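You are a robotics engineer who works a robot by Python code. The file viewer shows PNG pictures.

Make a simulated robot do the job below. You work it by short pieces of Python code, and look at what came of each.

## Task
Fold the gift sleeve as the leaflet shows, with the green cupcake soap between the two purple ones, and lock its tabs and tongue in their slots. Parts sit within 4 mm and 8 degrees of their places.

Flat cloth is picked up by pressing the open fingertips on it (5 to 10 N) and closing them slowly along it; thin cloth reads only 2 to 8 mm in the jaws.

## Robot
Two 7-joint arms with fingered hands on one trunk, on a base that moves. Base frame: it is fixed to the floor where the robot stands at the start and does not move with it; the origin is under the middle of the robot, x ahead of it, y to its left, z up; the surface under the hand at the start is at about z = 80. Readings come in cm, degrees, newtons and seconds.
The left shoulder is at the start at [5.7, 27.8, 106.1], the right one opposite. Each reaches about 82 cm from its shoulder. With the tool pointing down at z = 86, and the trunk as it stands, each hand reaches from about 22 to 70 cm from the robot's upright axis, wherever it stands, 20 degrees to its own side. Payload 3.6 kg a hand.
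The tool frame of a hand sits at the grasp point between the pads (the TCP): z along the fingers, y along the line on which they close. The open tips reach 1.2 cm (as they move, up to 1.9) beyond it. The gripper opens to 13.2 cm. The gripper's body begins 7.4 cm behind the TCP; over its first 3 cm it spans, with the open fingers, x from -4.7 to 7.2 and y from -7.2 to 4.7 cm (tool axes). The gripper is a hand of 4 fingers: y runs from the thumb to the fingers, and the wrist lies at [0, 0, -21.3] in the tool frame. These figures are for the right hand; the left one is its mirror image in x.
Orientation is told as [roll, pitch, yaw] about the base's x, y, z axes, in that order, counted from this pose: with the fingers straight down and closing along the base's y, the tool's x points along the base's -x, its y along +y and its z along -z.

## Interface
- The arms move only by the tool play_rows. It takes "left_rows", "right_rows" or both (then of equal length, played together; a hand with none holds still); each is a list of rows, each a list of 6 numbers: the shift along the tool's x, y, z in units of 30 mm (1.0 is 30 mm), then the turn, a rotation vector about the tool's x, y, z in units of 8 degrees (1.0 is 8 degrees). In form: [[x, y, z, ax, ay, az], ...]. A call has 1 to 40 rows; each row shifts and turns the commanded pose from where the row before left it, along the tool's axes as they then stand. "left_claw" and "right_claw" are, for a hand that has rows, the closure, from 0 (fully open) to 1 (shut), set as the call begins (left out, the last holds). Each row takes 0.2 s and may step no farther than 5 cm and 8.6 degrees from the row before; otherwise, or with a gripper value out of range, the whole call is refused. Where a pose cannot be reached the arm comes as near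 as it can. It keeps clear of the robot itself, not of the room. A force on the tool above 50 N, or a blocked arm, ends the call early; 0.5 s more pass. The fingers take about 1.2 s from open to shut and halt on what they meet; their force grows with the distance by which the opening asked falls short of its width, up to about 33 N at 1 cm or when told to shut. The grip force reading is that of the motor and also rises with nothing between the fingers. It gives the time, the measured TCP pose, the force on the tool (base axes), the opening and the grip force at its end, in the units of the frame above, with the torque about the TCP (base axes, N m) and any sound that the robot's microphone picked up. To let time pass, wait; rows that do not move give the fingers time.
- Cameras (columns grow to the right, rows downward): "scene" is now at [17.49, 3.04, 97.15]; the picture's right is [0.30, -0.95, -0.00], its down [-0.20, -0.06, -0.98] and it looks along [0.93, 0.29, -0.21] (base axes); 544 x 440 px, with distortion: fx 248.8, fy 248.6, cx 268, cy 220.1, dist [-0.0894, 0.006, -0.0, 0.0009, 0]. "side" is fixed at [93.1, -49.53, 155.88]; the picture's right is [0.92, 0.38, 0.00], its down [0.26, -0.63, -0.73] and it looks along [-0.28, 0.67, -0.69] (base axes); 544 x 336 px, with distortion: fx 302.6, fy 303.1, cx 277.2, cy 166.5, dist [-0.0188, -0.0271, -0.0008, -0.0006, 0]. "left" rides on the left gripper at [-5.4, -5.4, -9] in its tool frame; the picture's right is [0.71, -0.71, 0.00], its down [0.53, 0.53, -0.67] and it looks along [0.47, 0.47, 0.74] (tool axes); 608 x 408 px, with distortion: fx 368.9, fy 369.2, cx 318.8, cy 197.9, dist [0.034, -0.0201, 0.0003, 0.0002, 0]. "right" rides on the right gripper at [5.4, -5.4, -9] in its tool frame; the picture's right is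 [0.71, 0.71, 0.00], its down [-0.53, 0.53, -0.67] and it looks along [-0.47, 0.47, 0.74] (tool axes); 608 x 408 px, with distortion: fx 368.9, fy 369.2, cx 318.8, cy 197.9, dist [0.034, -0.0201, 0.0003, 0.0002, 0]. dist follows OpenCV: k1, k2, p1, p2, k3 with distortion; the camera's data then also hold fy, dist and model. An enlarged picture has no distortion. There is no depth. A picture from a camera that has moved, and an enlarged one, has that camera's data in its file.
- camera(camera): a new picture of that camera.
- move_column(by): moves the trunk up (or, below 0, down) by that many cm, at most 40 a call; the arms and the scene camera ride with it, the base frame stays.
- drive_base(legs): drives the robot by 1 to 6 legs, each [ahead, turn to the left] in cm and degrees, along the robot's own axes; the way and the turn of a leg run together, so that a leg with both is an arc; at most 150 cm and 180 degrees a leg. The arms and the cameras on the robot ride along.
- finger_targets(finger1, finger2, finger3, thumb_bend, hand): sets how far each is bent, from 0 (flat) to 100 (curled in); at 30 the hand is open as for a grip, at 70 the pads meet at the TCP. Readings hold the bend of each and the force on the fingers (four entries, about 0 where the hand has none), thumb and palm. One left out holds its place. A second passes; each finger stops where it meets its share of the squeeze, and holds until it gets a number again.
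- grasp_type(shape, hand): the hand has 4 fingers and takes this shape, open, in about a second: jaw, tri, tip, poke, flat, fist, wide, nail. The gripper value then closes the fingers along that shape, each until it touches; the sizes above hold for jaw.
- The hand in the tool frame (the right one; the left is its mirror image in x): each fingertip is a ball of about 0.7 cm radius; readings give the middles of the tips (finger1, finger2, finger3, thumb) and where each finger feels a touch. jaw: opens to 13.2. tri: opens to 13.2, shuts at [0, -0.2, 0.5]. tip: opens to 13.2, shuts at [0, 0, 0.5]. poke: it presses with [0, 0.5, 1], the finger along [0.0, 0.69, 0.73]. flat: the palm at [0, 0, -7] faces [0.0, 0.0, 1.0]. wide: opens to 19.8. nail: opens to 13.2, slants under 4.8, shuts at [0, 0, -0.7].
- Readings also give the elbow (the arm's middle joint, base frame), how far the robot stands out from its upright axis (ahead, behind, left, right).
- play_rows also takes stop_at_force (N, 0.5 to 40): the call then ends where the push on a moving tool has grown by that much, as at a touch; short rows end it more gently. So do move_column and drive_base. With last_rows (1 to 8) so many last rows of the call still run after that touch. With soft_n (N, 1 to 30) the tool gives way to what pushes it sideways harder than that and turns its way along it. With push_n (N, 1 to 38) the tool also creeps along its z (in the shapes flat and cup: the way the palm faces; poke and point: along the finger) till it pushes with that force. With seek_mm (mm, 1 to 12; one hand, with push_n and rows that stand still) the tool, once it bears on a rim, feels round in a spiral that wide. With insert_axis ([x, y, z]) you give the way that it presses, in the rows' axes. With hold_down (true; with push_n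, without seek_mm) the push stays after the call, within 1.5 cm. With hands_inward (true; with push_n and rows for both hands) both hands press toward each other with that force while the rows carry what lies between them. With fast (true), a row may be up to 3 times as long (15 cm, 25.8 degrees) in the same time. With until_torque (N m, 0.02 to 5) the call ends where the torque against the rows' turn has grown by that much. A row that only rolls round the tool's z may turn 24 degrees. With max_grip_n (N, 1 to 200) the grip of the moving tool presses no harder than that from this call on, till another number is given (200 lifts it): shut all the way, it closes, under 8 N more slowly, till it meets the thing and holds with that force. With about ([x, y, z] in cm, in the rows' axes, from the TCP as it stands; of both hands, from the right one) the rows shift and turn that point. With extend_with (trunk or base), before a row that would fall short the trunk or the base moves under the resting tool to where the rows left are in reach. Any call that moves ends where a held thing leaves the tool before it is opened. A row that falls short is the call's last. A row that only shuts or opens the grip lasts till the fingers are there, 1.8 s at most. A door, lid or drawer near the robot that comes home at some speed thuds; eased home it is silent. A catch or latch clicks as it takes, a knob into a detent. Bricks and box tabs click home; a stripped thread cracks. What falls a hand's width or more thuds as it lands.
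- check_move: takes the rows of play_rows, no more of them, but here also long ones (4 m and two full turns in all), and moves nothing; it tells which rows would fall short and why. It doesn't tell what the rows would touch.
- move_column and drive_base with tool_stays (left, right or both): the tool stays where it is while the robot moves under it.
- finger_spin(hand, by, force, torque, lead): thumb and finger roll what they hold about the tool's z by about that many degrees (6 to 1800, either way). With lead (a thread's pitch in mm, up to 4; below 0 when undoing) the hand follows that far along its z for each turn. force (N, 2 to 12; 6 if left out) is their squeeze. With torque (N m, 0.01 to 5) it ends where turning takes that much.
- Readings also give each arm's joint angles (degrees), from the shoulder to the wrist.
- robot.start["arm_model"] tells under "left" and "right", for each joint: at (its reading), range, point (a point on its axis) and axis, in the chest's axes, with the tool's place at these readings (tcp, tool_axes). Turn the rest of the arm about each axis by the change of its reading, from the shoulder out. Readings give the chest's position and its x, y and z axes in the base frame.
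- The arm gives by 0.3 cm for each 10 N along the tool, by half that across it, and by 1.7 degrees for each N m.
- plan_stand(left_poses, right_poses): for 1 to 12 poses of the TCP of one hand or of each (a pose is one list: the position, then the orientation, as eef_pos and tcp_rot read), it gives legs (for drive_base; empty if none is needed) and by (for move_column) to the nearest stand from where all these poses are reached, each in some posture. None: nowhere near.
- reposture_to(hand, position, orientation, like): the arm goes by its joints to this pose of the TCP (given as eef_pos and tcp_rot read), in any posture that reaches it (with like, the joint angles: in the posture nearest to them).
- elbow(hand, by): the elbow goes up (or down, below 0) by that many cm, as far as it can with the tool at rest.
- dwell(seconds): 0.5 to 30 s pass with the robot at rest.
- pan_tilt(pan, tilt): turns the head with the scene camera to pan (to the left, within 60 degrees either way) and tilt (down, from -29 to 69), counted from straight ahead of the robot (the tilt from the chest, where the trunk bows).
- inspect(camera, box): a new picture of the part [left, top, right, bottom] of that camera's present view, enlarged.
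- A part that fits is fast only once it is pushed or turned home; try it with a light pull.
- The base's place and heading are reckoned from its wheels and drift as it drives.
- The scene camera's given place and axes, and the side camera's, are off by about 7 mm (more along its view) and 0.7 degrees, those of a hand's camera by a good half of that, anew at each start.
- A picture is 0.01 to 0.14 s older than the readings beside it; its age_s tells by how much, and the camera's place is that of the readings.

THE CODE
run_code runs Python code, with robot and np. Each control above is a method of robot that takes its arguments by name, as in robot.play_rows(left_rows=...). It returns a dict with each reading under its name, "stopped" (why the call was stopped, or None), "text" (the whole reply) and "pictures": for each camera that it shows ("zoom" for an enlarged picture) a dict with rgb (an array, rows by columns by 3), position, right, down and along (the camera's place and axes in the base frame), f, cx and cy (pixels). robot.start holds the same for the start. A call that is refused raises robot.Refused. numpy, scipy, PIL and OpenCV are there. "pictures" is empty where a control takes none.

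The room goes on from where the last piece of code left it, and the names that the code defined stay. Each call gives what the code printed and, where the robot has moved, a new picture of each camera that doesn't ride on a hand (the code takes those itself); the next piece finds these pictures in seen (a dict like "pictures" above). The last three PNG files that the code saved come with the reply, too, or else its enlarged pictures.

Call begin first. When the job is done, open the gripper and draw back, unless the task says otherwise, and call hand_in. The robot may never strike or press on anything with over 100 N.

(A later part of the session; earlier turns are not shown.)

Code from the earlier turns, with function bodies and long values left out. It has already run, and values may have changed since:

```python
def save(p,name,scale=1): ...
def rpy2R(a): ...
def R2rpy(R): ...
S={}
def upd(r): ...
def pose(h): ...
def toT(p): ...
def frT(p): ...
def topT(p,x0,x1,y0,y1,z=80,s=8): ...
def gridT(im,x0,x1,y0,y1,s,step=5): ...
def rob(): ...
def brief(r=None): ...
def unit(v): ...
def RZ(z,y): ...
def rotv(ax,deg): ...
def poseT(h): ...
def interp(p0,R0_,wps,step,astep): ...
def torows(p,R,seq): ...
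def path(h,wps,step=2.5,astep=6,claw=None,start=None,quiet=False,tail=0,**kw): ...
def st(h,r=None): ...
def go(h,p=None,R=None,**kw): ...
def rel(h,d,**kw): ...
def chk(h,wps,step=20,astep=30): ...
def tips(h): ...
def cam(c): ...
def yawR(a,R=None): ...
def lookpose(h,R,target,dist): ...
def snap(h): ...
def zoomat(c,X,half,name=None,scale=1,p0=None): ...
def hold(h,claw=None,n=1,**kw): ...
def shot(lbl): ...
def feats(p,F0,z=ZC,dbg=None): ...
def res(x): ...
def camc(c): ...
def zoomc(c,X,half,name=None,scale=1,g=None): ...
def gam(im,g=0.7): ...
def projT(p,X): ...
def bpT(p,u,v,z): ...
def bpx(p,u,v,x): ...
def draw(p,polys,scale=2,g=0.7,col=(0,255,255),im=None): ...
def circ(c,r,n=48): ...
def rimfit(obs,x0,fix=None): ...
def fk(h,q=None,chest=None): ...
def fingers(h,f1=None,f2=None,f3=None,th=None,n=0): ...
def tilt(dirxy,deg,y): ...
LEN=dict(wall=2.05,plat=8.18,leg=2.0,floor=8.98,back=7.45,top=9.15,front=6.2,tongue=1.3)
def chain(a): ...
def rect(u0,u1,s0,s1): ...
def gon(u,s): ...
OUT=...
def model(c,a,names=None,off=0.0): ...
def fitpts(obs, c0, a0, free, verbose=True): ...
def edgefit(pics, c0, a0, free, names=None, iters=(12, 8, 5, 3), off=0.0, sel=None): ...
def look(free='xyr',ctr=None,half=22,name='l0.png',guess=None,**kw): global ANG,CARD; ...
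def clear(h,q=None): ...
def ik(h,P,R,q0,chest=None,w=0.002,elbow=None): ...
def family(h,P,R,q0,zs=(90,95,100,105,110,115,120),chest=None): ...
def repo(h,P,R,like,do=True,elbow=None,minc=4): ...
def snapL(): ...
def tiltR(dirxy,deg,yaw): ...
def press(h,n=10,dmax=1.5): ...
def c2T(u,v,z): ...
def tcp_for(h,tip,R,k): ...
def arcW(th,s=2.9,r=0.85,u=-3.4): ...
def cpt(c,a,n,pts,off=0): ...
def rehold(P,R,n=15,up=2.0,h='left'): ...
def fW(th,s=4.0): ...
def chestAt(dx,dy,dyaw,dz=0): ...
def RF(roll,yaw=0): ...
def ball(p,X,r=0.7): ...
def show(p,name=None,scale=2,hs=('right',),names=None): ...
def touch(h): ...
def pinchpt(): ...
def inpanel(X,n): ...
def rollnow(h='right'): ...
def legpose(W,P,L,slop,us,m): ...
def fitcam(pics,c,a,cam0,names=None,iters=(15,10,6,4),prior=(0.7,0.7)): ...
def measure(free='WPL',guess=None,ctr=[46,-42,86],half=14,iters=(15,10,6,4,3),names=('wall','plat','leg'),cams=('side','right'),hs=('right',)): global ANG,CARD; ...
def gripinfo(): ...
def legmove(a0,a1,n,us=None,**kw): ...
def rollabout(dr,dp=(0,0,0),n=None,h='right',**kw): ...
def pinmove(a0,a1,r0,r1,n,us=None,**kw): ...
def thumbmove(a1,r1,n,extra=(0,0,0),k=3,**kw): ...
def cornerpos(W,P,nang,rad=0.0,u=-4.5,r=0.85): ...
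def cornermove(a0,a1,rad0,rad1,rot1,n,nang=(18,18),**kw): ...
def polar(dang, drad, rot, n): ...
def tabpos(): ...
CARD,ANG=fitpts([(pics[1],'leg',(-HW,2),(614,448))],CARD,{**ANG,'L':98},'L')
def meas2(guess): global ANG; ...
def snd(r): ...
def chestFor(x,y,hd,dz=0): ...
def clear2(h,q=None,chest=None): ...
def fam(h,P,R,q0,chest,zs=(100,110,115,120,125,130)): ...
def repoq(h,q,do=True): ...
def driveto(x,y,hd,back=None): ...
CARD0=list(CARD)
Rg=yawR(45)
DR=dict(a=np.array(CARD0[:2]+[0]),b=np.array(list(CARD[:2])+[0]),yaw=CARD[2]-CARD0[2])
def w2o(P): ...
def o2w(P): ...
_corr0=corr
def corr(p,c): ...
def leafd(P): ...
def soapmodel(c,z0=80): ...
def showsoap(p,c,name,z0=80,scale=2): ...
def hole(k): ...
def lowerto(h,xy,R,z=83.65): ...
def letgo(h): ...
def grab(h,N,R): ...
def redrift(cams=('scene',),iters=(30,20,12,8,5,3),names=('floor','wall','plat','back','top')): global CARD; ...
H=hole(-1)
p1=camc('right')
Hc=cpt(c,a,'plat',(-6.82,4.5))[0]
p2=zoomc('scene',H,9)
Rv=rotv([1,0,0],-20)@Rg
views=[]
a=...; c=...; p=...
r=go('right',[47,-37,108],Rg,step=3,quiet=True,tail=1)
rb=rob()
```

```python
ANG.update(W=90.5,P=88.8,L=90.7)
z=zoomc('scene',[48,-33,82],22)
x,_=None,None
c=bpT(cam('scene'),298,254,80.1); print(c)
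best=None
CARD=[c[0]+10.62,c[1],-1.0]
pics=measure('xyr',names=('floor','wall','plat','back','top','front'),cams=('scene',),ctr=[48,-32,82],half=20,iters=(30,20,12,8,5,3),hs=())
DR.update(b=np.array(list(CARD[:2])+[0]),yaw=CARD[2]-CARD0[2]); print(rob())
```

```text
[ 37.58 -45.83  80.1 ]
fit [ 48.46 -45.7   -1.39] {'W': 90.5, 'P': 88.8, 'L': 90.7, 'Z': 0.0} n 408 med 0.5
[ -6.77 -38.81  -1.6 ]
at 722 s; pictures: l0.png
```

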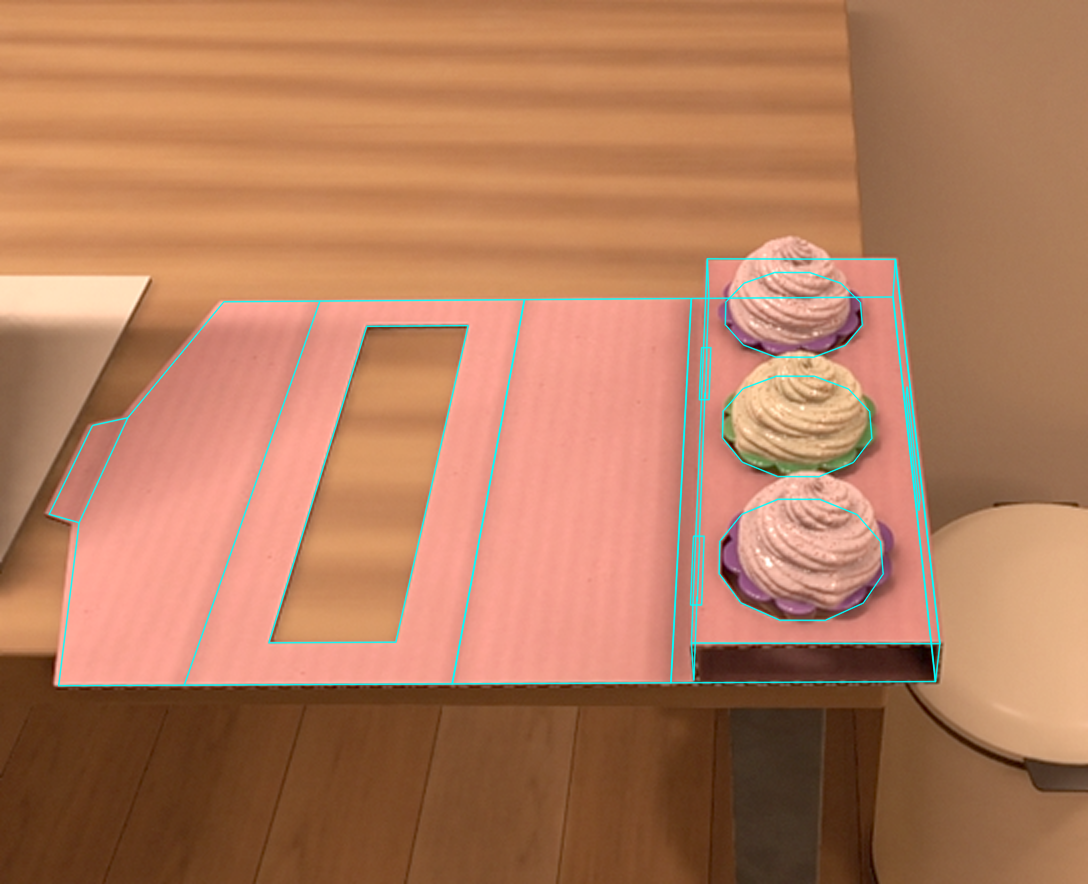

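```python
z=pics[0]
print('front edge',inpanel(bpT(z,25/2,655/2,80),'floor').round(2),'right edge',inpanel(bpT(z,860/2,240/2,80),'floor').round(2),'leaflet foot',inpanel(bpT(z,150/2,277/2,80.2),'floor').round(2),inpanel(bpT(z,2/2,565/2,80.2),'floor').round(2))
print(OUT['front'],OUT['tongue'],LEN)
def RC(R): return rotv([0,0,1],CARD[2])@R
def cang(B,T=0,F=0,G=0): return dict(ANG,B=B,T=T,F=F,G=G)
ch=chestFor(*rob(),-20)
q=[30,25,-62,130,-129,81,-45]
for B,T,F,lag in((0,0,0,0),(45,0,0,0),(104,0,0,0),(60,50,0,10),(45,108,0,10),(60,55,60,35),(60,55,125,30)):
    P=cpt(CARD,cang(B,T,F),'front',(-9.9,3.1))[0]; R=RC(RF(90-B-T-F-lag))
    q,e=ik('left',P,R,q,ch,elbow=P[2]+6); X,_=fk('left',q,ch); print(B,T,F,P.round(1),q.round(),round(e,1),'elbow',X[3].round(),clear2('left',q,ch))
RH=RC(tiltR([.3,.95],50,135))
fam('right',c2T(-3.4,2.4,3),RH,[75,47,-63,120,68,-70,-140],ch,zs=(95,100,105,110))
print(S['left_joint angles'])
```

```text
front edge [[-9.25 31.54 -0.1 ]] right edge [[15.03  1.19 -0.1 ]] leaflet foot [[12.29 33.63  0.1 ]] [[-5.22 33.79  0.1 ]]
[[(-10.62, 0), (-10.62, 4.3), (-2.95, 6.2), (2.95, 6.2), (10.62, 4.3), (10.62, 0)]] [[(-2.95, 0), (-2.5, 1.3), (2.5, 1.3), (2.95, 0)]] {'wall': 2.05, 'plat': 8.18, 'leg': 2.0, 'floor': 8.98, 'back': 7.45, 'top': 9.15, 'front': 6.2, 'tongue': 1.3}
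0 0 0 [ 39.3 -16.8  80.1] [ -18.  -23.    4.  110. -111.   16.  -89.] 0.0 elbow [-10. -22.  83.] {'upper': 46.6, 'fore': 20.2, 'hand': 3.9, 'cam': 12.3, 'walls': 55.7}
45 0 0 [ 39.1 -22.6  94. ] [ -16.  -23.  -10.  128. -164.   25.  -83.] 2.5 elbow [ -9. -23.  83.] {'upper': 46.2, 'fore': 23.6, 'hand': 11.3, 'cam': 22.3, 'walls': 56.0}
104 0 0 [ 38.7 -41.2  99.2] [ -13.  -23.  -29.  113. -164.    5. -149.] 9.0 elbow [ -8. -24.  83.] {'upper': 45.2, 'fore': 28.2, 'hand': 24.6, 'cam': 36.3, 'walls': 56.6}
60 50 0 [ 38.8 -36.9  98.1] [ -15.  -23.  -26.  117. -164.    9. -164.] 7.5 elbow [ -9. -24.  83.] {'upper': 46.0, 'fore': 27.0, 'hand': 21.3, 'cam': 33.5, 'walls': 56.5}
45 108 0 [ 38.6 -42.1  90.9] [  -3.   -8.  -26.  107. -164.   11. -172.] 12.3 elbow [ -4. -16.  80.] {'upper': 40.0, 'fore': 22.3, 'hand': 20.8, 'cam': 31.0, 'walls': 54.1}
60 55 60 [ 38.7 -39.7  95.1] [ 101.    7. -115.  110. -164.  114.  -71.] 0.2 elbow [ 27. -21. 115.] {'upper': 26.1, 'fore': 27.6, 'hand': 26.3, 'cam': 31.1, 'walls': 56.3}
60 55 125 [ 38.7 -38.2  92.2] [  99.    5. -121.  109. -164.  114. -125.] 0.2 elbow [ 27. -22. 114.] {'upper': 25.7, 'fore': 27.2, 'hand': 24.2, 'cam': 22.3, 'walls': 56.3}
95 [  58.   39.  -65.   89.   83.  -37. -172.] 0.9 sh [ -5. -67. 112.] elbow [ 21. -81. 101.] cam [ 7. -1.] {'upper': 67.9, 'fore': 42.5, 'hand': 28.9, 'cam': 36.8, 'walls': 42.8}
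100 [  62.   40.  -71.   89.   86.  -33. -172.] 0.8 sh [ -5. -67. 112.] elbow [ 22. -81. 102.] cam [ 7. -1.] {'upper': 68.1, 'fore': 42.5, 'hand': 28.9, 'cam': 36.8, 'walls': 42.7}
105 [  66.   42.  -78.   89.   91.  -28. -172.] 0.8 sh [ -4. -67. 112.] elbow [ 22. -81. 104.] cam [ 7. -1.] {'upper': 68.2, 'fore': 42.5, 'hand': 29.0, 'cam': 36.8, 'walls': 42.7}
110 [  71.   42.  -85.   90.   95.  -23. -172.] 0.9 sh [ -4. -67. 112.] elbow [ 23. -80. 107.] cam [ 7. -1.] {'upper': 68.2, 'fore': 42.5, 'hand': 29.0, 'cam': 36.8, 'walls': 42.7}
[-9.3, 26.5, -9.4, 109.7, -148.9, 78.9, 71.4]
at 722 s; pictures: none, as the robot has not moved
```

```python
for seed in ([30,25,-62,130,129,81,45],):
  q=seed
  for B,T,F,lag in((0,0,0,0),(45,0,0,0),(104,0,0,0),(60,50,0,10),(45,108,0,10),(60,55,60,35),(60,55,125,30)):
    P=cpt(CARD,cang(B,T,F),'front',(-9.9,3.1))[0]; R=RC(RF(90-B-T-F-lag))
    q,e=ik('left',P,R,q,ch,elbow=max(88,P[2]+2)); X,_=fk('left',q,ch); print(B,T,F,P.round(1),q.round(),round(e,1),'elbow',X[3].round(),clear2('left',q,ch))
fam('right',c2T(-3.4,2.4,3),RH,[62,40,-71,89,-94,33,8],ch,zs=(90,95,100,105,110))
for h in('left','right'):
    X,Q=fk(h,[30,25,-62,130,129,81,45]); print(X[[3,5,7]].round(),Q.T.round(2))
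```

```text
0 0 0 [ 39.3 -16.8  80.1] [ 14.  43. -62. 112. 117.  65. 102.] 0.0 elbow [ 5.  8. 88.] {'upper': 32.5, 'fore': 20.2, 'hand': 3.9, 'cam': 12.3, 'walls': 50.1}
45 0 0 [ 39.1 -22.6  94. ] [ 43.  46. -76. 132. 141.  92.  45.] 0.0 elbow [17.  7. 96.] {'upper': 23.8, 'fore': 24.0, 'hand': 12.2, 'cam': 22.9, 'walls': 51.7}
104 0 0 [ 38.7 -41.2  99.2] [ 70.  14. -84. 112. 158. 112. -12.] 0.0 elbow [ 26. -13. 101.] {'upper': 18.3, 'fore': 19.8, 'hand': 28.5, 'cam': 41.2, 'walls': 56.3}
60 50 0 [ 38.8 -36.9  98.1] [ 66.  21. -84. 119. 155. 111. -28.] 0.0 elbow [ 26.  -9. 100.] {'upper': 18.1, 'fore': 19.6, 'hand': 24.5, 'cam': 37.5, 'walls': 56.2}
45 108 0 [ 38.6 -42.1  90.9] [ 54.  10. -84. 102. 143. 102. -72.] 0.0 elbow [ 22. -13.  93.] {'upper': 18.1, 'fore': 19.6, 'hand': 27.5, 'cam': 38.3, 'walls': 56.4}
60 55 60 [ 38.7 -39.7  95.1] [  62.   15.  -85.  111.  150.  108. -119.] 0.0 elbow [ 25. -11.  97.] {'upper': 17.8, 'fore': 19.3, 'hand': 26.2, 'cam': 31.0, 'walls': 56.3}
60 55 125 [ 38.7 -38.2  92.2] [  62.   17.  -90.  110.  151.  108. -172.] 0.1 elbow [ 25. -10.  97.] {'upper': 17.8, 'fore': 19.3, 'hand': 24.1, 'cam': 22.1, 'walls': 56.3}
90 [  40.   20.  -30.   86. -114.   65.   -8.] 0.0 sh [ -5. -67. 112.] elbow [ 17. -74.  90.] cam [ 7. -1.] {'upper': 62.1, 'fore': 42.8, 'hand': 29.1, 'cam': 36.9, 'walls': 42.0}
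95 [  48.   31.  -47.   86. -102.   51.   -2.] 0.0 sh [ -5. -67. 112.] elbow [ 19. -79.  95.] cam [ 7. -1.] {'upper': 65.8, 'fore': 42.8, 'hand': 29.1, 'cam': 36.9, 'walls': 42.0}
100 [ 57.  38. -63.  86. -92.  39.   0.] 0.0 sh [ -5. -67. 112.] elbow [ 21. -80. 100.] cam [ 7. -1.] {'upper': 67.6, 'fore': 42.8, 'hand': 29.1, 'cam': 36.9, 'walls': 42.0}
105 [ 67.  41. -79.  87. -79.  27.  -2.] 0.0 sh [ -4. -67. 112.] elbow [ 23. -80. 105.] cam [ 7. -1.] {'upper': 68.0, 'fore': 42.8, 'hand': 29.1, 'cam': 36.9, 'walls': 42.0}
110 [ 79.  42. -96.  87. -58.  17. -13.] 0.0 sh [ -4. -67. 113.] elbow [ 24. -79. 110.] cam [ 7. -1.] {'upper': 67.4, 'fore': 42.8, 'hand': 29.1, 'cam': 36.9, 'walls': 42.0}
[[ 13.  -2. 107.]
 [ 16. -29. 116.]
 [ 37. -31. 118.]] [[-0.07 -0.93 -0.37]
 [ 0.14  0.36 -0.92]
 [ 0.99 -0.11  0.11]]
[[ 11. -77. 107.]
 [ 15. -50. 116.]
 [ 36. -49. 118.]] [[ 0.01 -0.93  0.37]
 [ 0.12 -0.37 -0.92]
 [ 0.99  0.05  0.11]]
at 722 s; pictures: none, as the robot has not moved
```

```python
r=upd(robot.drive_base(legs=[[-14,0]])); print(rob())
r=upd(robot.move_column(by=-17)); print(r['stopped'],S['chest position'],S['left_joint angles'],poseT('left')[0],poseT('right')[0])
rb=rob()
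r=upd(robot.grasp_type(shape='jaw',hand='right')); r=upd(robot.grasp_type(shape='poke',hand='right'))
repo('left',[rb[0]+42,-18,88],RC(RF(90)),[14,43,-62,112,117,65,102],elbow=95)
repo('right',[rb[0]+48,-56,96],RH,[57,38,-63,86,-92,39,0],elbow=105)
upd(robot.pan_tilt(pan=0,tilt=32)); brief()
```

```text
[-21.71 -38.31  -1.9 ]
None [-9.33, -42.72, 114.05] [-8.2, 30.5, -12.2, 110.9, -147.2, 76.6, 75.4] [12.14 -7.25 65.32] [ 13.36 -70.69  90.82]
q [ 27.  50. -80. 128. 122.  86.  99.] err 0.0 min leaflet clearance 22.3 tcp path [[12.0, -7.0, 65.0], [4.0, -24.0, 74.0], [-5.0, -30.0, 89.0], [-5.0, -26.0, 103.0], [4.0, -20.0, 109.0], [16.0, -18.0, 103.0], [20.0, -18.0, 88.0]]
left p [ 20.3  -18.09  87.93] z [ 1.   -0.02 -0.  ] y [-0. -0. -1.] F [-0.3  0.4  0.3] w 0.02 ff [0.1, 0.0, 0.0, 0.0, 0.1, 0.0]
[23.7, 49.4, -75.3, 127.9, 121.1, 82.7, 96.6] {'upper': 44.3, 'fore': 39.9, 'hand': 22.4, 'cam': 32.9, 'tips': 23.2}
q [ 46.  59. -38. 108. -84.  56.  -2.] err 0.0 min leaflet clearance 45.7 tcp path [[13.0, -71.0, 91.0], [27.0, -68.0, 95.0], [35.0, -64.0, 105.0], [35.0, -59.0, 113.0], [30.0, -53.0, 113.0], [26.0, -51.0, 106.0], [26.0, -56.0, 96.0]]
right p [ 26.29 -56.1   95.89] z [ 0.25  0.72 -0.64] y [-0.62 -0.39 -0.68] F [-0.25 -0.14 -0.2 ] w 0.01 ff [0.0, 0.1, 0.1, 0.0, 0.0, 0.0]
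[45.7, 59.6, -38.2, 108.3, -83.8, 55.5, -1.1] {'upper': 82.4, 'fore': 63.4, 'hand': 47.0, 'cam': 54.0, 'tips': 48.0}
left T [ 20.3  -18.08  87.93] rot [-90.0, 0.0, 105.0] F [-0.62  0.39  0.6 ] w 0.02 elbow [-5.53 10.25 94.11] q [23.7, 49.5, -75.3, 128.2, 121.2, 82.7, 96.4]
right T [ 26.27 -56.06  95.9 ] rot [-46.6, -20.7, 158.8] F [-0.48  0.14  0.  ] w 0.01 elbow [ -0.4  -90.65 105.19] q [45.8, 59.6, -38.2, 108.3, -83.8, 55.5, -1.0]
at 742 s; pictures: scene, side
```

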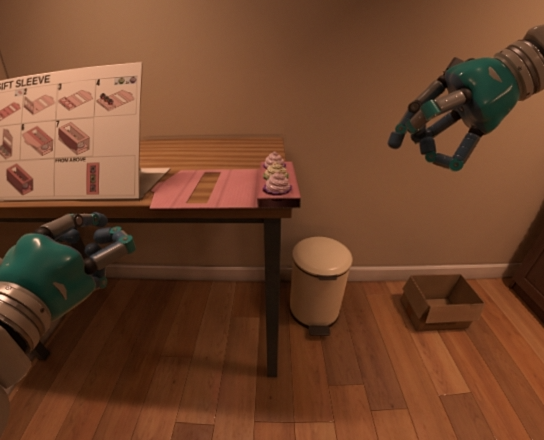

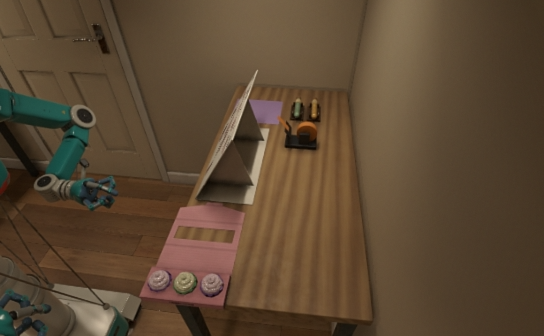

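```python
r=upd(robot.drive_base(legs=[[11,0]])); print(rob())
NM=('floor','wall','plat','back','top','front')
pics=measure('xyr',names=NM,cams=('scene',),ctr=[48,-32,82],half=20,iters=(20,12,8,5,3),hs=())
ps=_corr0(zoomat('side',[48,-33,82],20),'side'); CARD0,_=edgefit([ps],CARD0,ANG,'xyr',names=NM,iters=(8,5,3))
DR.update(a=np.array(list(CARD0[:2])+[0]),b=np.array(list(CARD[:2])+[0]),yaw=CARD[2]-CARD0[2])
RH=RC(tiltR([.3,.95],50,135))
tipoff=np.array(S['right_fingertips'][3]); print(tipoff,S['right_fingertips'])
def tipgo(h,X,R,k=3,**kw): return go(h,np.array(X)-R@np.array(S[h+'_fingertips'][k]),R,**kw)
r=tipgo('right',c2T(-3.41,1.0,6),RH,step=2,tail=2)
pics=measure('xyr',names=NM,cams=('right','scene','side'),ctr=[47,-39,83],half=14,iters=(8,5,3),hs=('right',))
for p in pics: edgefit([p],CARD,ANG,'xyr',names=NM,iters=(6,4,3))
```

```text
[-10.69 -38.87  -1.7 ]
fit [ 48.48 -45.77  -1.51] {'W': 90.5, 'P': 88.8, 'L': 90.7, 'Z': 0.0} n 390 med 0.49
fit [ 47.88 -45.42   0.22] {'W': 90.5, 'P': 88.8, 'L': 90.7, 'Z': 0.0} n 344 med 0.31
[-0.01  0.02  0.49] [[1.94, 0.03, -2.75], [-0.01, 1.88, -2.77], [-1.86, -0.07, -2.66], [-0.01, 0.02, 0.49]]
right p [ 44.71 -45.08  86.42] z [ 0.25  0.72 -0.64] y [-0.62 -0.39 -0.68] F [ 0.71  0.63 -0.6 ] w 0.01 ff [0.0, 0.0, 0.0, 0.1, 0.0, 0.1]
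fit [ 48.5  -45.77  -1.39] {'W': 90.5, 'P': 88.8, 'L': 90.7, 'Z': 0.0} n 706 med 0.78
fit [ 48.33 -45.63  -1.6 ] {'W': 90.5, 'P': 88.8, 'L': 90.7, 'Z': 0.0} n 188 med 0.67
fit [ 48.46 -45.79  -1.54] {'W': 90.5, 'P': 88.8, 'L': 90.7, 'Z': 0.0} n 283 med 0.53
fit [ 48.5  -45.74  -1.47] {'W': 90.5, 'P': 88.8, 'L': 90.7, 'Z': 0.0} n 248 med 0.64
at 745 s; pictures: scene, side, l0.png, l1.png, l2.png
```

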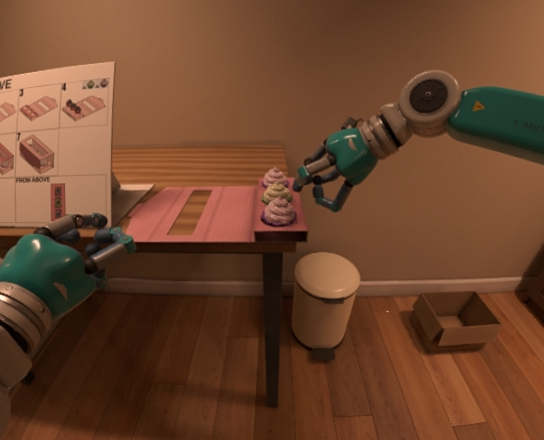

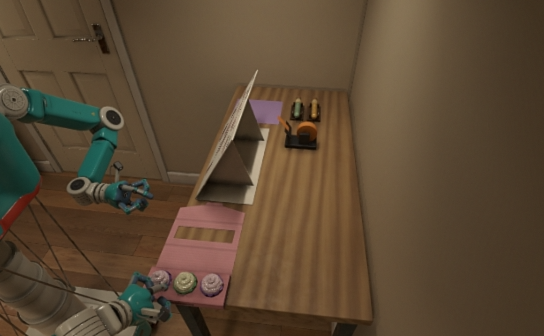

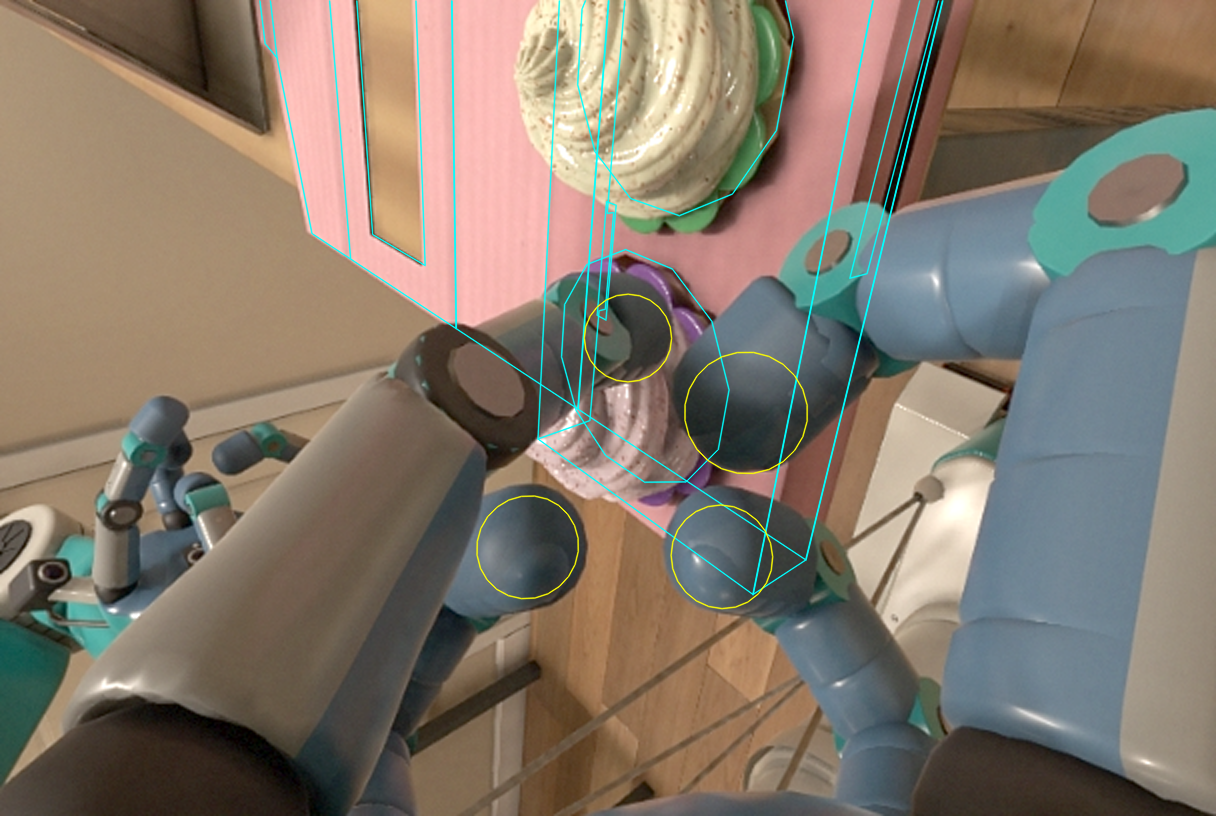

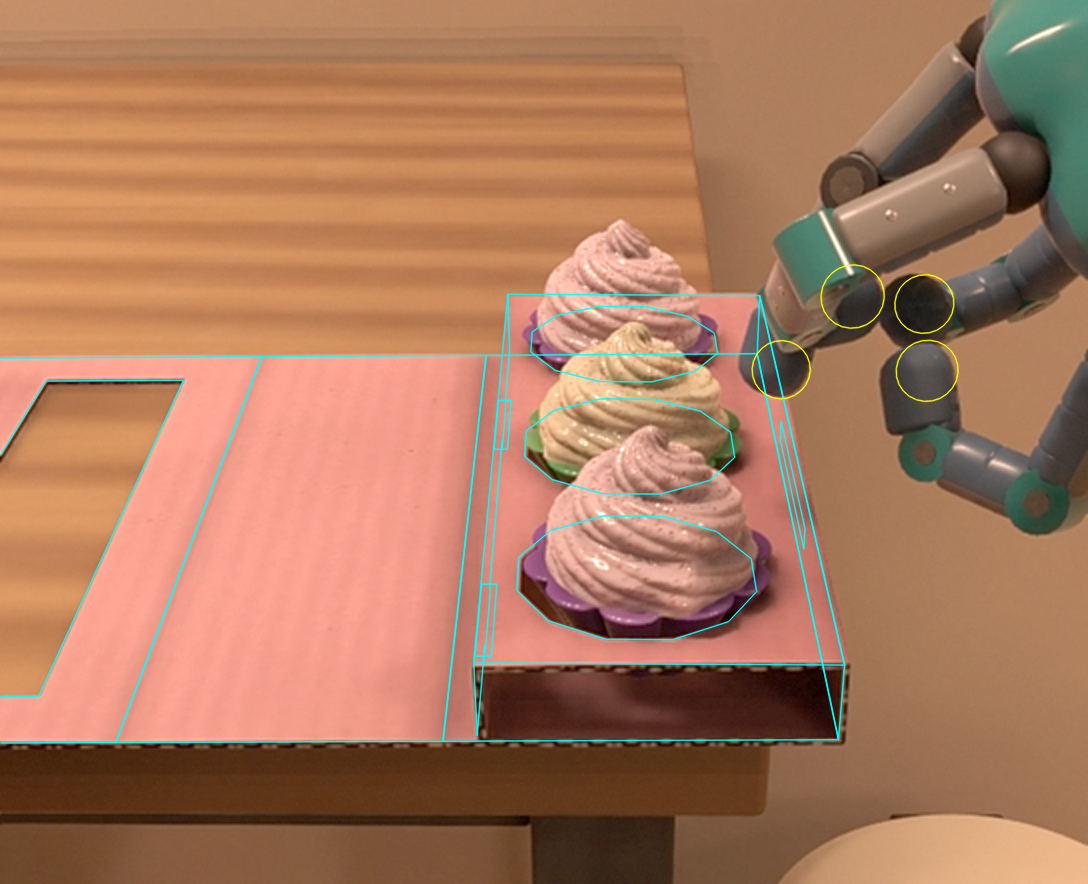

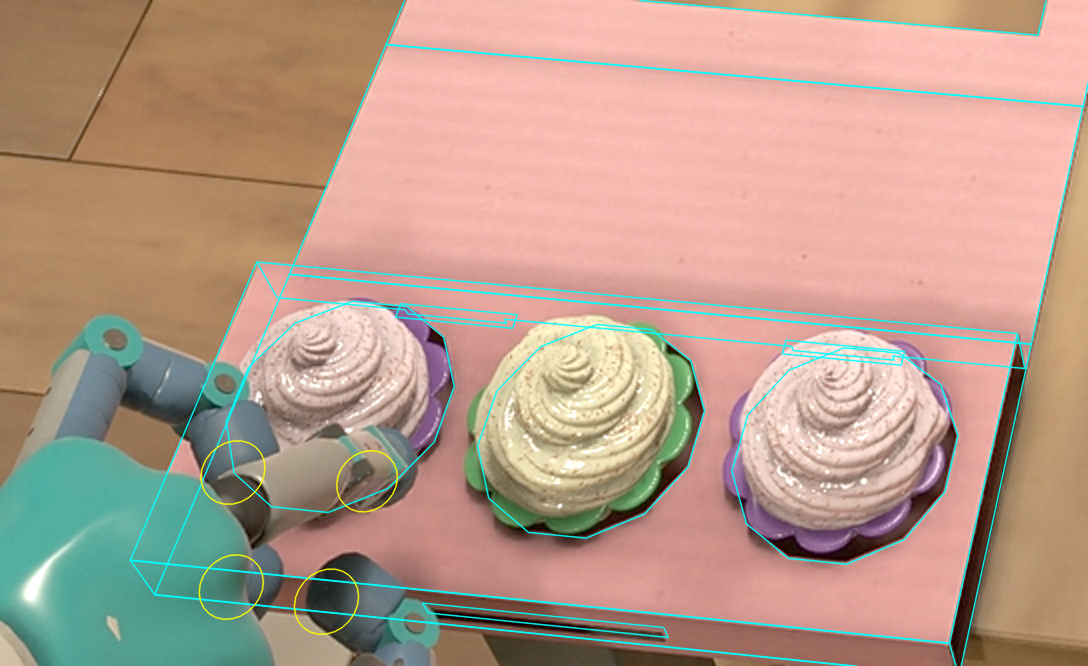

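```python
CARD=[48.47,-45.75,-1.5]
r=tipgo('right',c2T(-3.45,1.8,4.2),RH,step=1,quiet=True)
r=tipgo('right',c2T(-3.45,2.15,3.3),RH,step=0.4,tail=2,stop_at_force=2); print(inpanel(tips('right')[3],'floor'))
r=press('right',13,dmax=0.8); print(inpanel(tips('right')[3],'floor'),S['right_touch'],snd(r))
pics=measure('xyrWP',names=NM,cams=('scene','side'),ctr=[47,-39,83],half=14,iters=(8,5,3),hs=('right',))
# left: open pinch
r=upd(robot.grasp_type(shape='jaw',hand='left')); r=upd(robot.grasp_type(shape='poke',hand='left'))
r=fingers('left',None,62,None,62); print(S['right_mean force'] if 'right_mean force' in S else '',S.get('right_still pressing with'))
```

```text
right p [ 44.95 -43.78  83.66] z [ 0.25  0.72 -0.64] y [-0.62 -0.39 -0.68] F [-0.32 -0.01 -0.1 ] w 0.01 ff [0.0, 0.0, 0.0, 0.0, 0.0, 0.0]
[[-3.48  2.23  3.23]]
  >> right_touch: [-, -, -, [0.36, -0.04, 1.36]]
right p [ 44.82 -43.82  83.15] z [ 0.25  0.73 -0.64] y [-0.61 -0.39 -0.69] F [-0.13 -4.34 12.8 ] w 0.01 ff [0.1, 0.1, 0.0, 0.1, 12.3, 0.0]
[ 45.04 -43.4   82.88]
[[-3.49  2.26  2.78]] [None, None, None, [0.36, -0.04, 1.36]] []
fit [ 48.52 -45.73  -1.38] {'W': 91.0, 'P': 88.5, 'L': 90.7, 'Z': 0.0} n 534 med 0.57
left bend [77.0, 67.0, 76.0, 63.0] tips [[-2.0, 0.07, -2.73], [-0.07, 1.49, 0.12], [1.86, -0.04, -2.78], [-0.03, -1.72, 0.29]] ff [0.1, 0.0, 0.1, 0.0, 0.0, 0.0]
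[1.44, -1.12, 13.15] 13
at 755 s; pictures: scene, side, l0.png, l1.png
```

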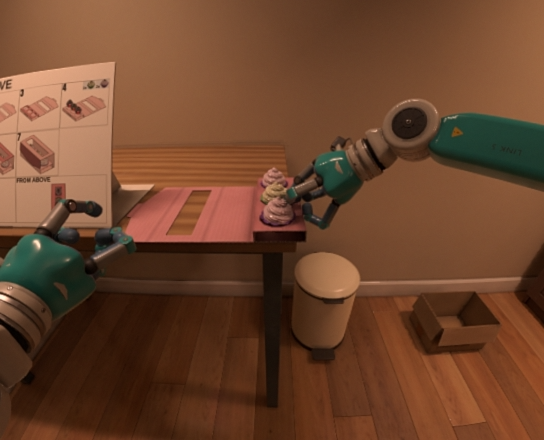

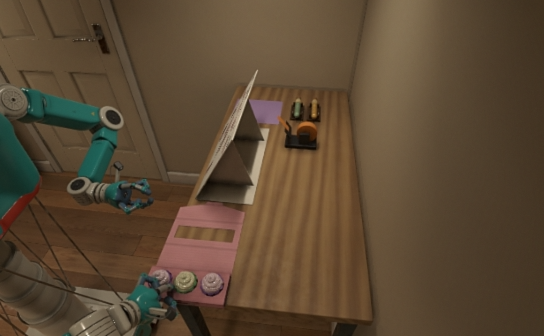

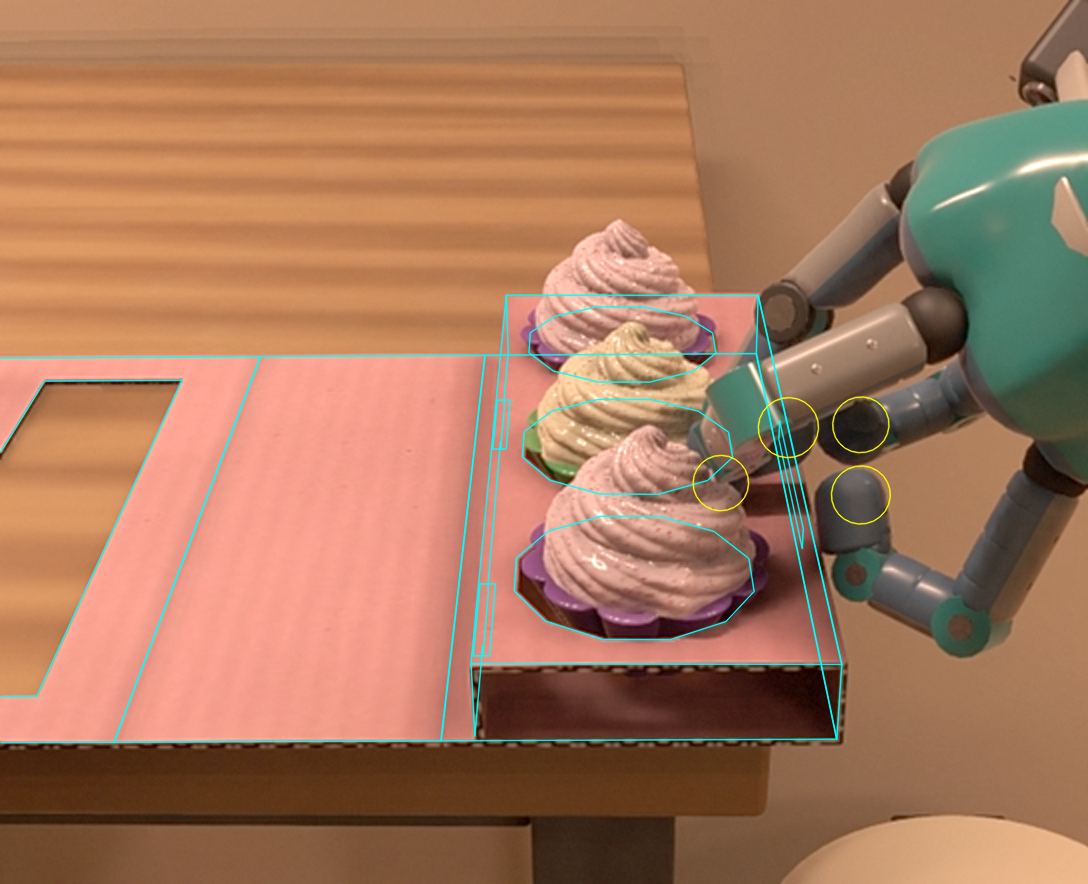

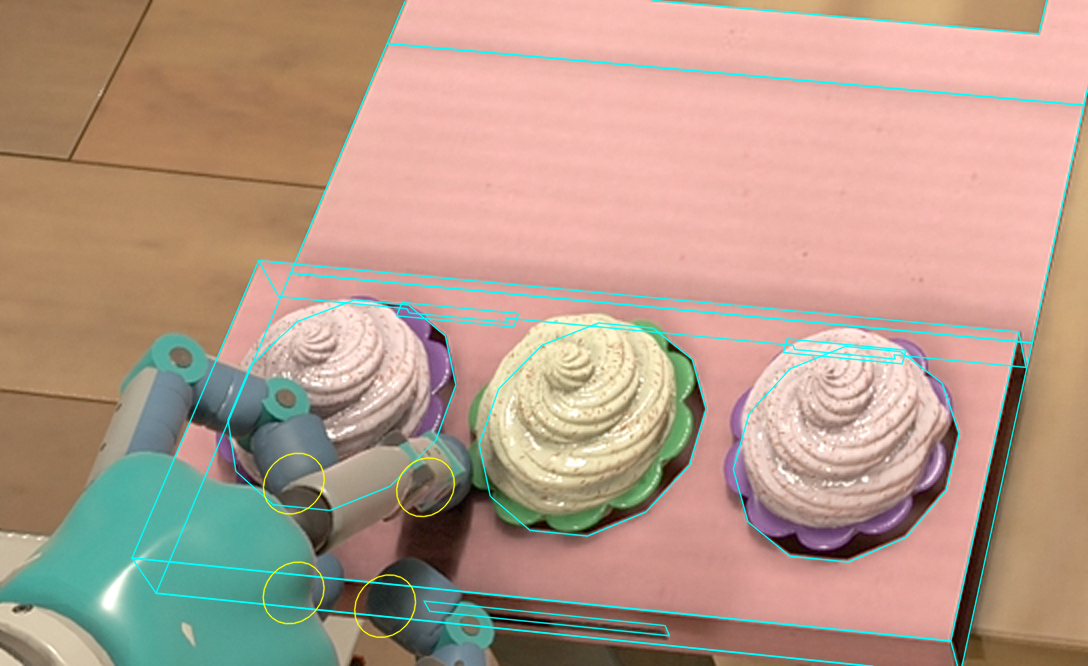

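```python
r=fingers('left',None,58,None,60); r=fingers('left',None,62,None,62)
ANG.update(B=0,T=0,F=0,G=0)
RL=RC(RF(90))
def pgo(h,X,R,zoff=0.45,**kw): return go(h,np.array(X)-R@np.array([0,0,zoff]),R,**kw)
r=pgo('left',cpt(CARD,ANG,'front',(-14,2.8))[0],RL,step=2.5,tail=1)
r=pgo('left',cpt(CARD,ANG,'front',(-11.3,2.8))[0],RL,step=0.6,tail=2,stop_at_force=3); print(inpanel(tips('left')[[1,3]],'front').round(2),S['left_joint angles'],clear2('left'))
pl=camc('left'); show(pl,'a.png',hs=('left',))
show(zoomc('scene',tips('left')[1],10),'b.png',hs=('left',)); show(zoomc('side',tips('left')[1],10),'c.png',hs=('left',));
```

```text
left bend [77.0, 57.0, 76.0, 61.0] tips [[-2.0, 0.07, -2.73], [-0.04, 2.8, 0.54], [1.86, -0.04, -2.78], [-0.07, -2.14, 0.27]] ff [0.1, 0.0, 0.0, 0.0, 0.0, 0.0]
left bend [77.0, 62.0, 76.0, 63.0] tips [[-2.0, 0.07, -2.73], [-0.03, 1.99, 0.49], [1.86, -0.04, -2.78], [-0.07, -1.75, 0.39]] ff [0.0, 0.1, 0.0, 0.0, 0.0, 0.0]
  >> right_touch: [-, -, -, [0.47, -0.03, 1.35]]
left p [ 34.79 -16.85  80.16] z [ 1.   -0.02  0.  ] y [ 0. -0. -1.] F [0.78 0.19 0.5 ] w 2.52 ff [0.0, 0.0, 0.0, 0.0, 0.0, 0.1]
  >> right_touch: [-, -, -, [0.45, 0.0, 1.28]]
left p [ 37.43 -17.08  80.19] z [ 1.   -0.02  0.  ] y [ 0. -0. -1.] F [-0.39  1.16 -0.3 ] w 2.52 ff [0.0, 0.1, 0.1, 0.0, 0.0, 0.0]
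[[-11.28   2.82  -1.9 ]
 [-11.39   2.86   1.84]] [25.9, 44.7, -75.4, 105.5, 119.0, 73.4, 111.6] {'upper': 32.2, 'fore': 22.4, 'hand': 5.9, 'cam': 14.4, 'walls': 50.5}
at 761 s; pictures: scene, side, a.png, b.png, c.png
```

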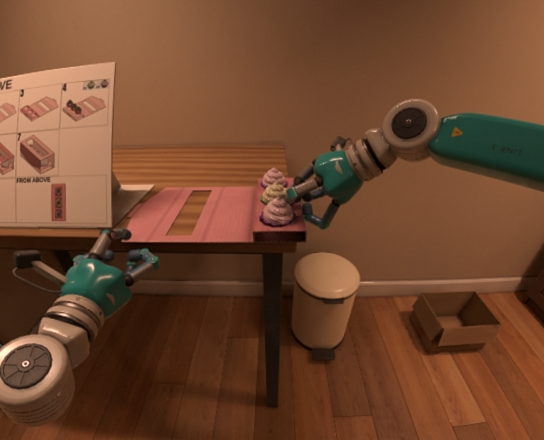

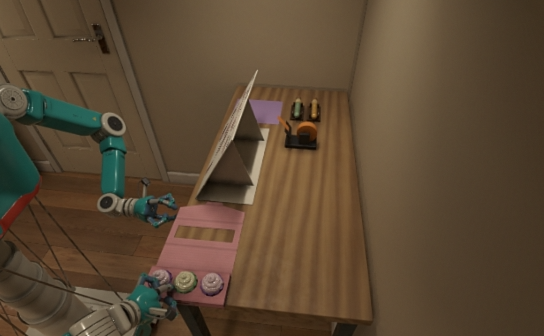

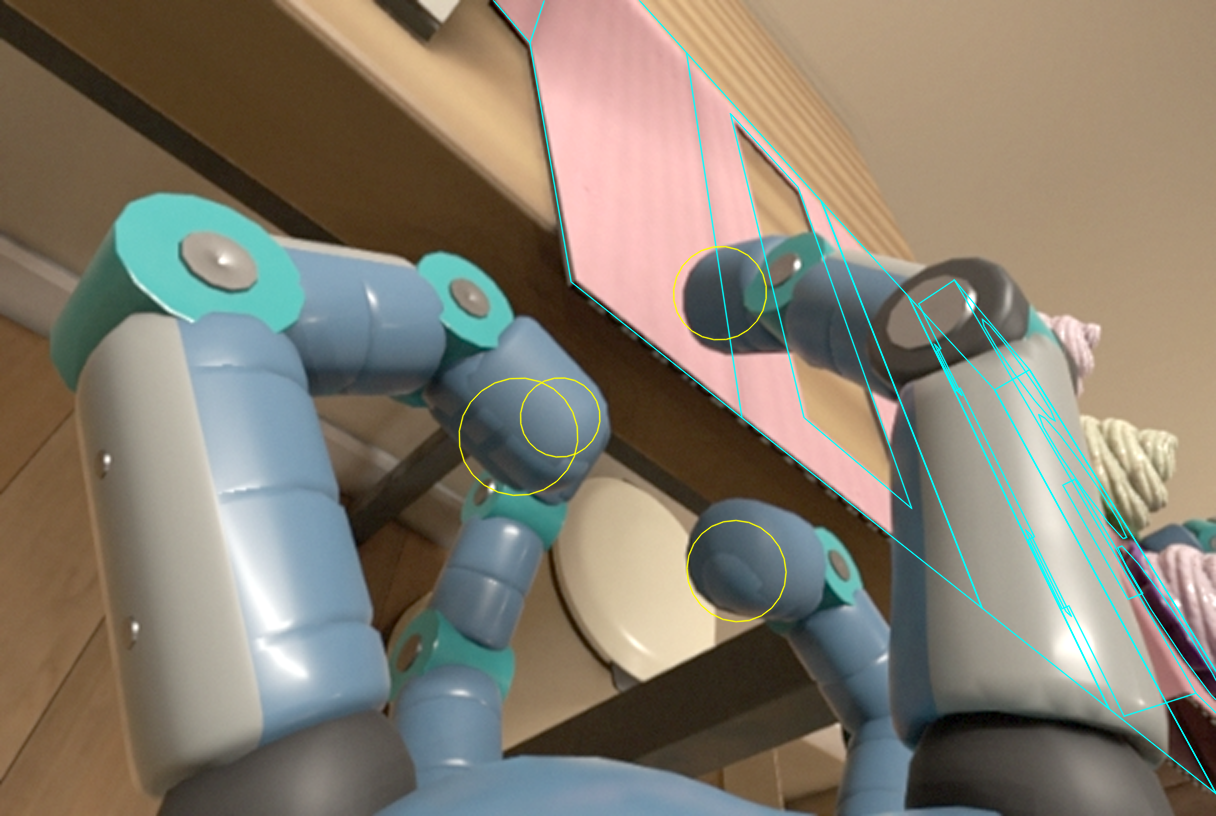

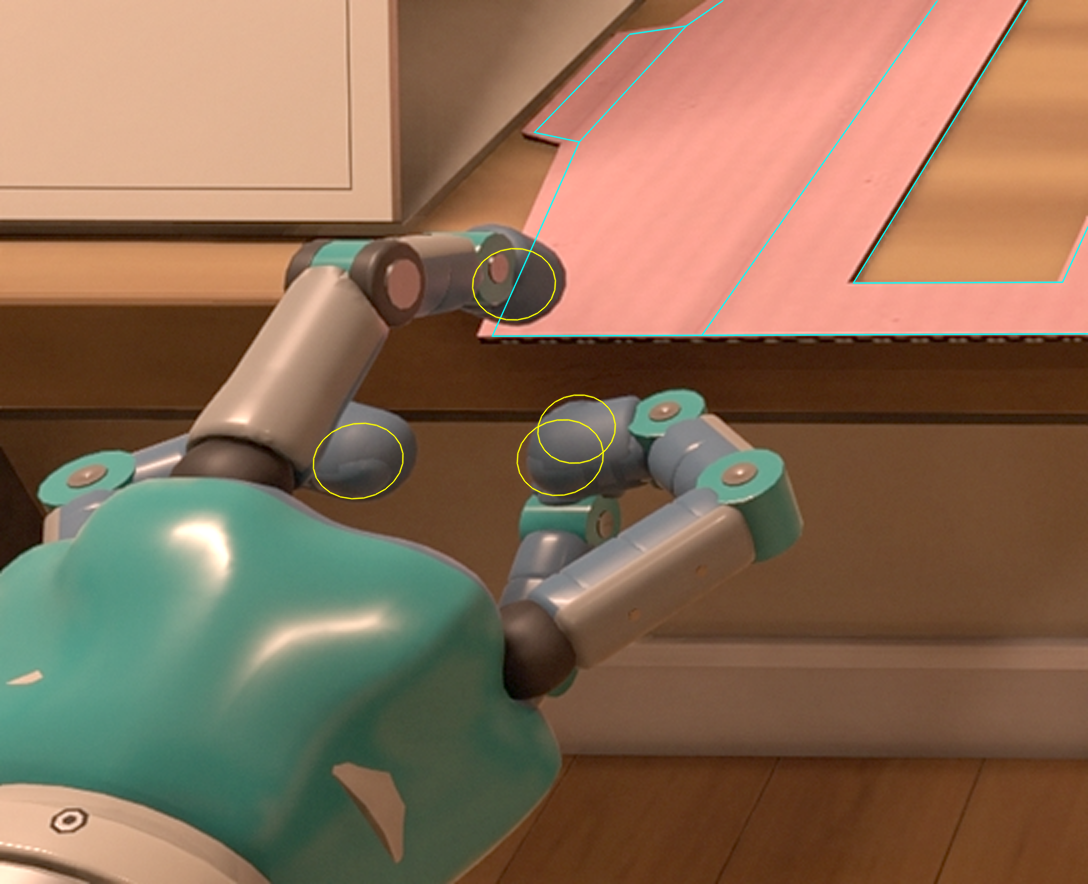

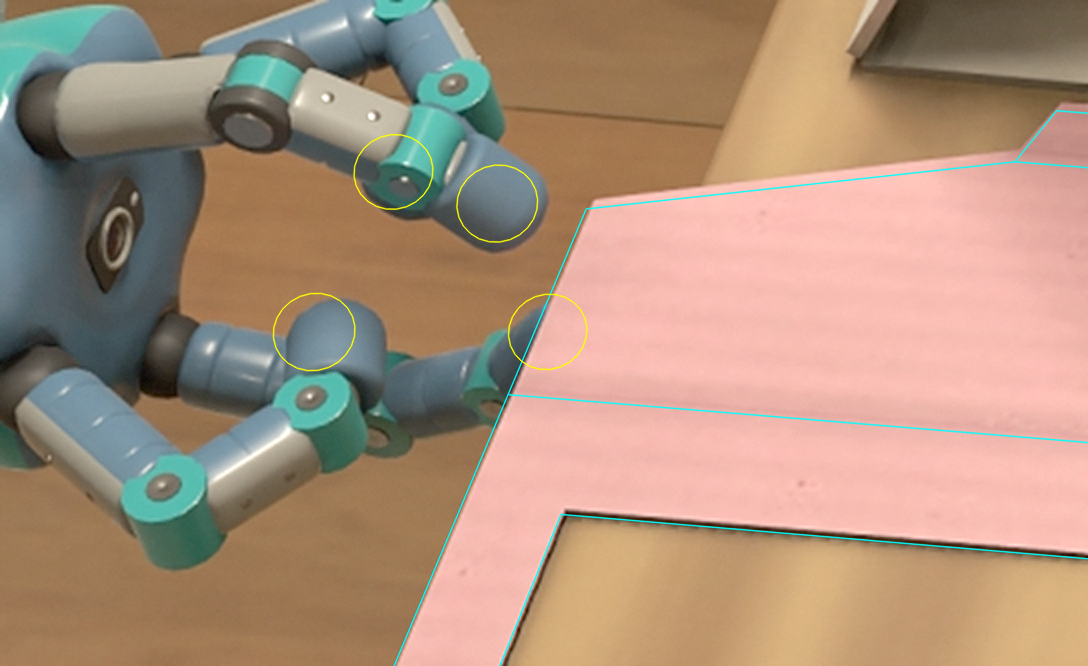

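```python
LEN['front']=6.45; LEN['tongue']=1.25
OUT['front']=[[(-10.62,0),(-10.62,4.5),(-2.95,6.45),(2.95,6.45),(10.62,4.5),(10.62,0)]]; OUT['tongue']=[[(-2.95,0),(-2.5,1.25),(2.5,1.25),(2.95,0)]]
def fl(h='left'): return toT(S.get(h+'_mean force',S[h+'_contact_force']))
r=pgo('left',c2T(-10.3,28.6,0.5),RL,step=0.3,tail=2,stop_at_force=3,quiet=True); print(r['stopped'],inpanel(tips('left')[[1,3]],'floor').round(2),fl())
r=pgo('left',c2T(-10.3,28.5,3.6),RL,step=0.3,tail=3,quiet=True); print(r['stopped'],inpanel(tips('left')[[1,3]],'floor').round(2),fl(),S['left_finger forces'],S['left_touch'],fl('right'))
ANG['B']=7
pics=measure('BZ',names=NM,cams=('left','scene','side'),ctr=[46,-31,83],half=20,iters=(12,8,5,3),hs=('left',))
```

```text
None [[-10.28  28.55  -1.62]
 [-10.39  28.59   2.12]] [ 0.   -0.28 -0.1 ]
None [[-10.28  28.54   1.57]
 [-10.35  28.58   5.31]] [ 0.22 -0.21 -0.47] [0.1, 0.3, 0.0, 0.1, 0.0, 0.0] [None, None, None, [-0.44, -0.05, 1.28]] [ 1.08 -1.31 13.53]
fit [ 48.52 -45.73  -1.38] {'W': 91.0, 'P': 88.5, 'L': 90.7, 'Z': 0.3, 'B': 7.0, 'T': 0.0, 'F': 0.0, 'G': 0.0} n 911 med 0.78
at 765 s; pictures: scene, side, l0.png, l1.png, l2.png
```

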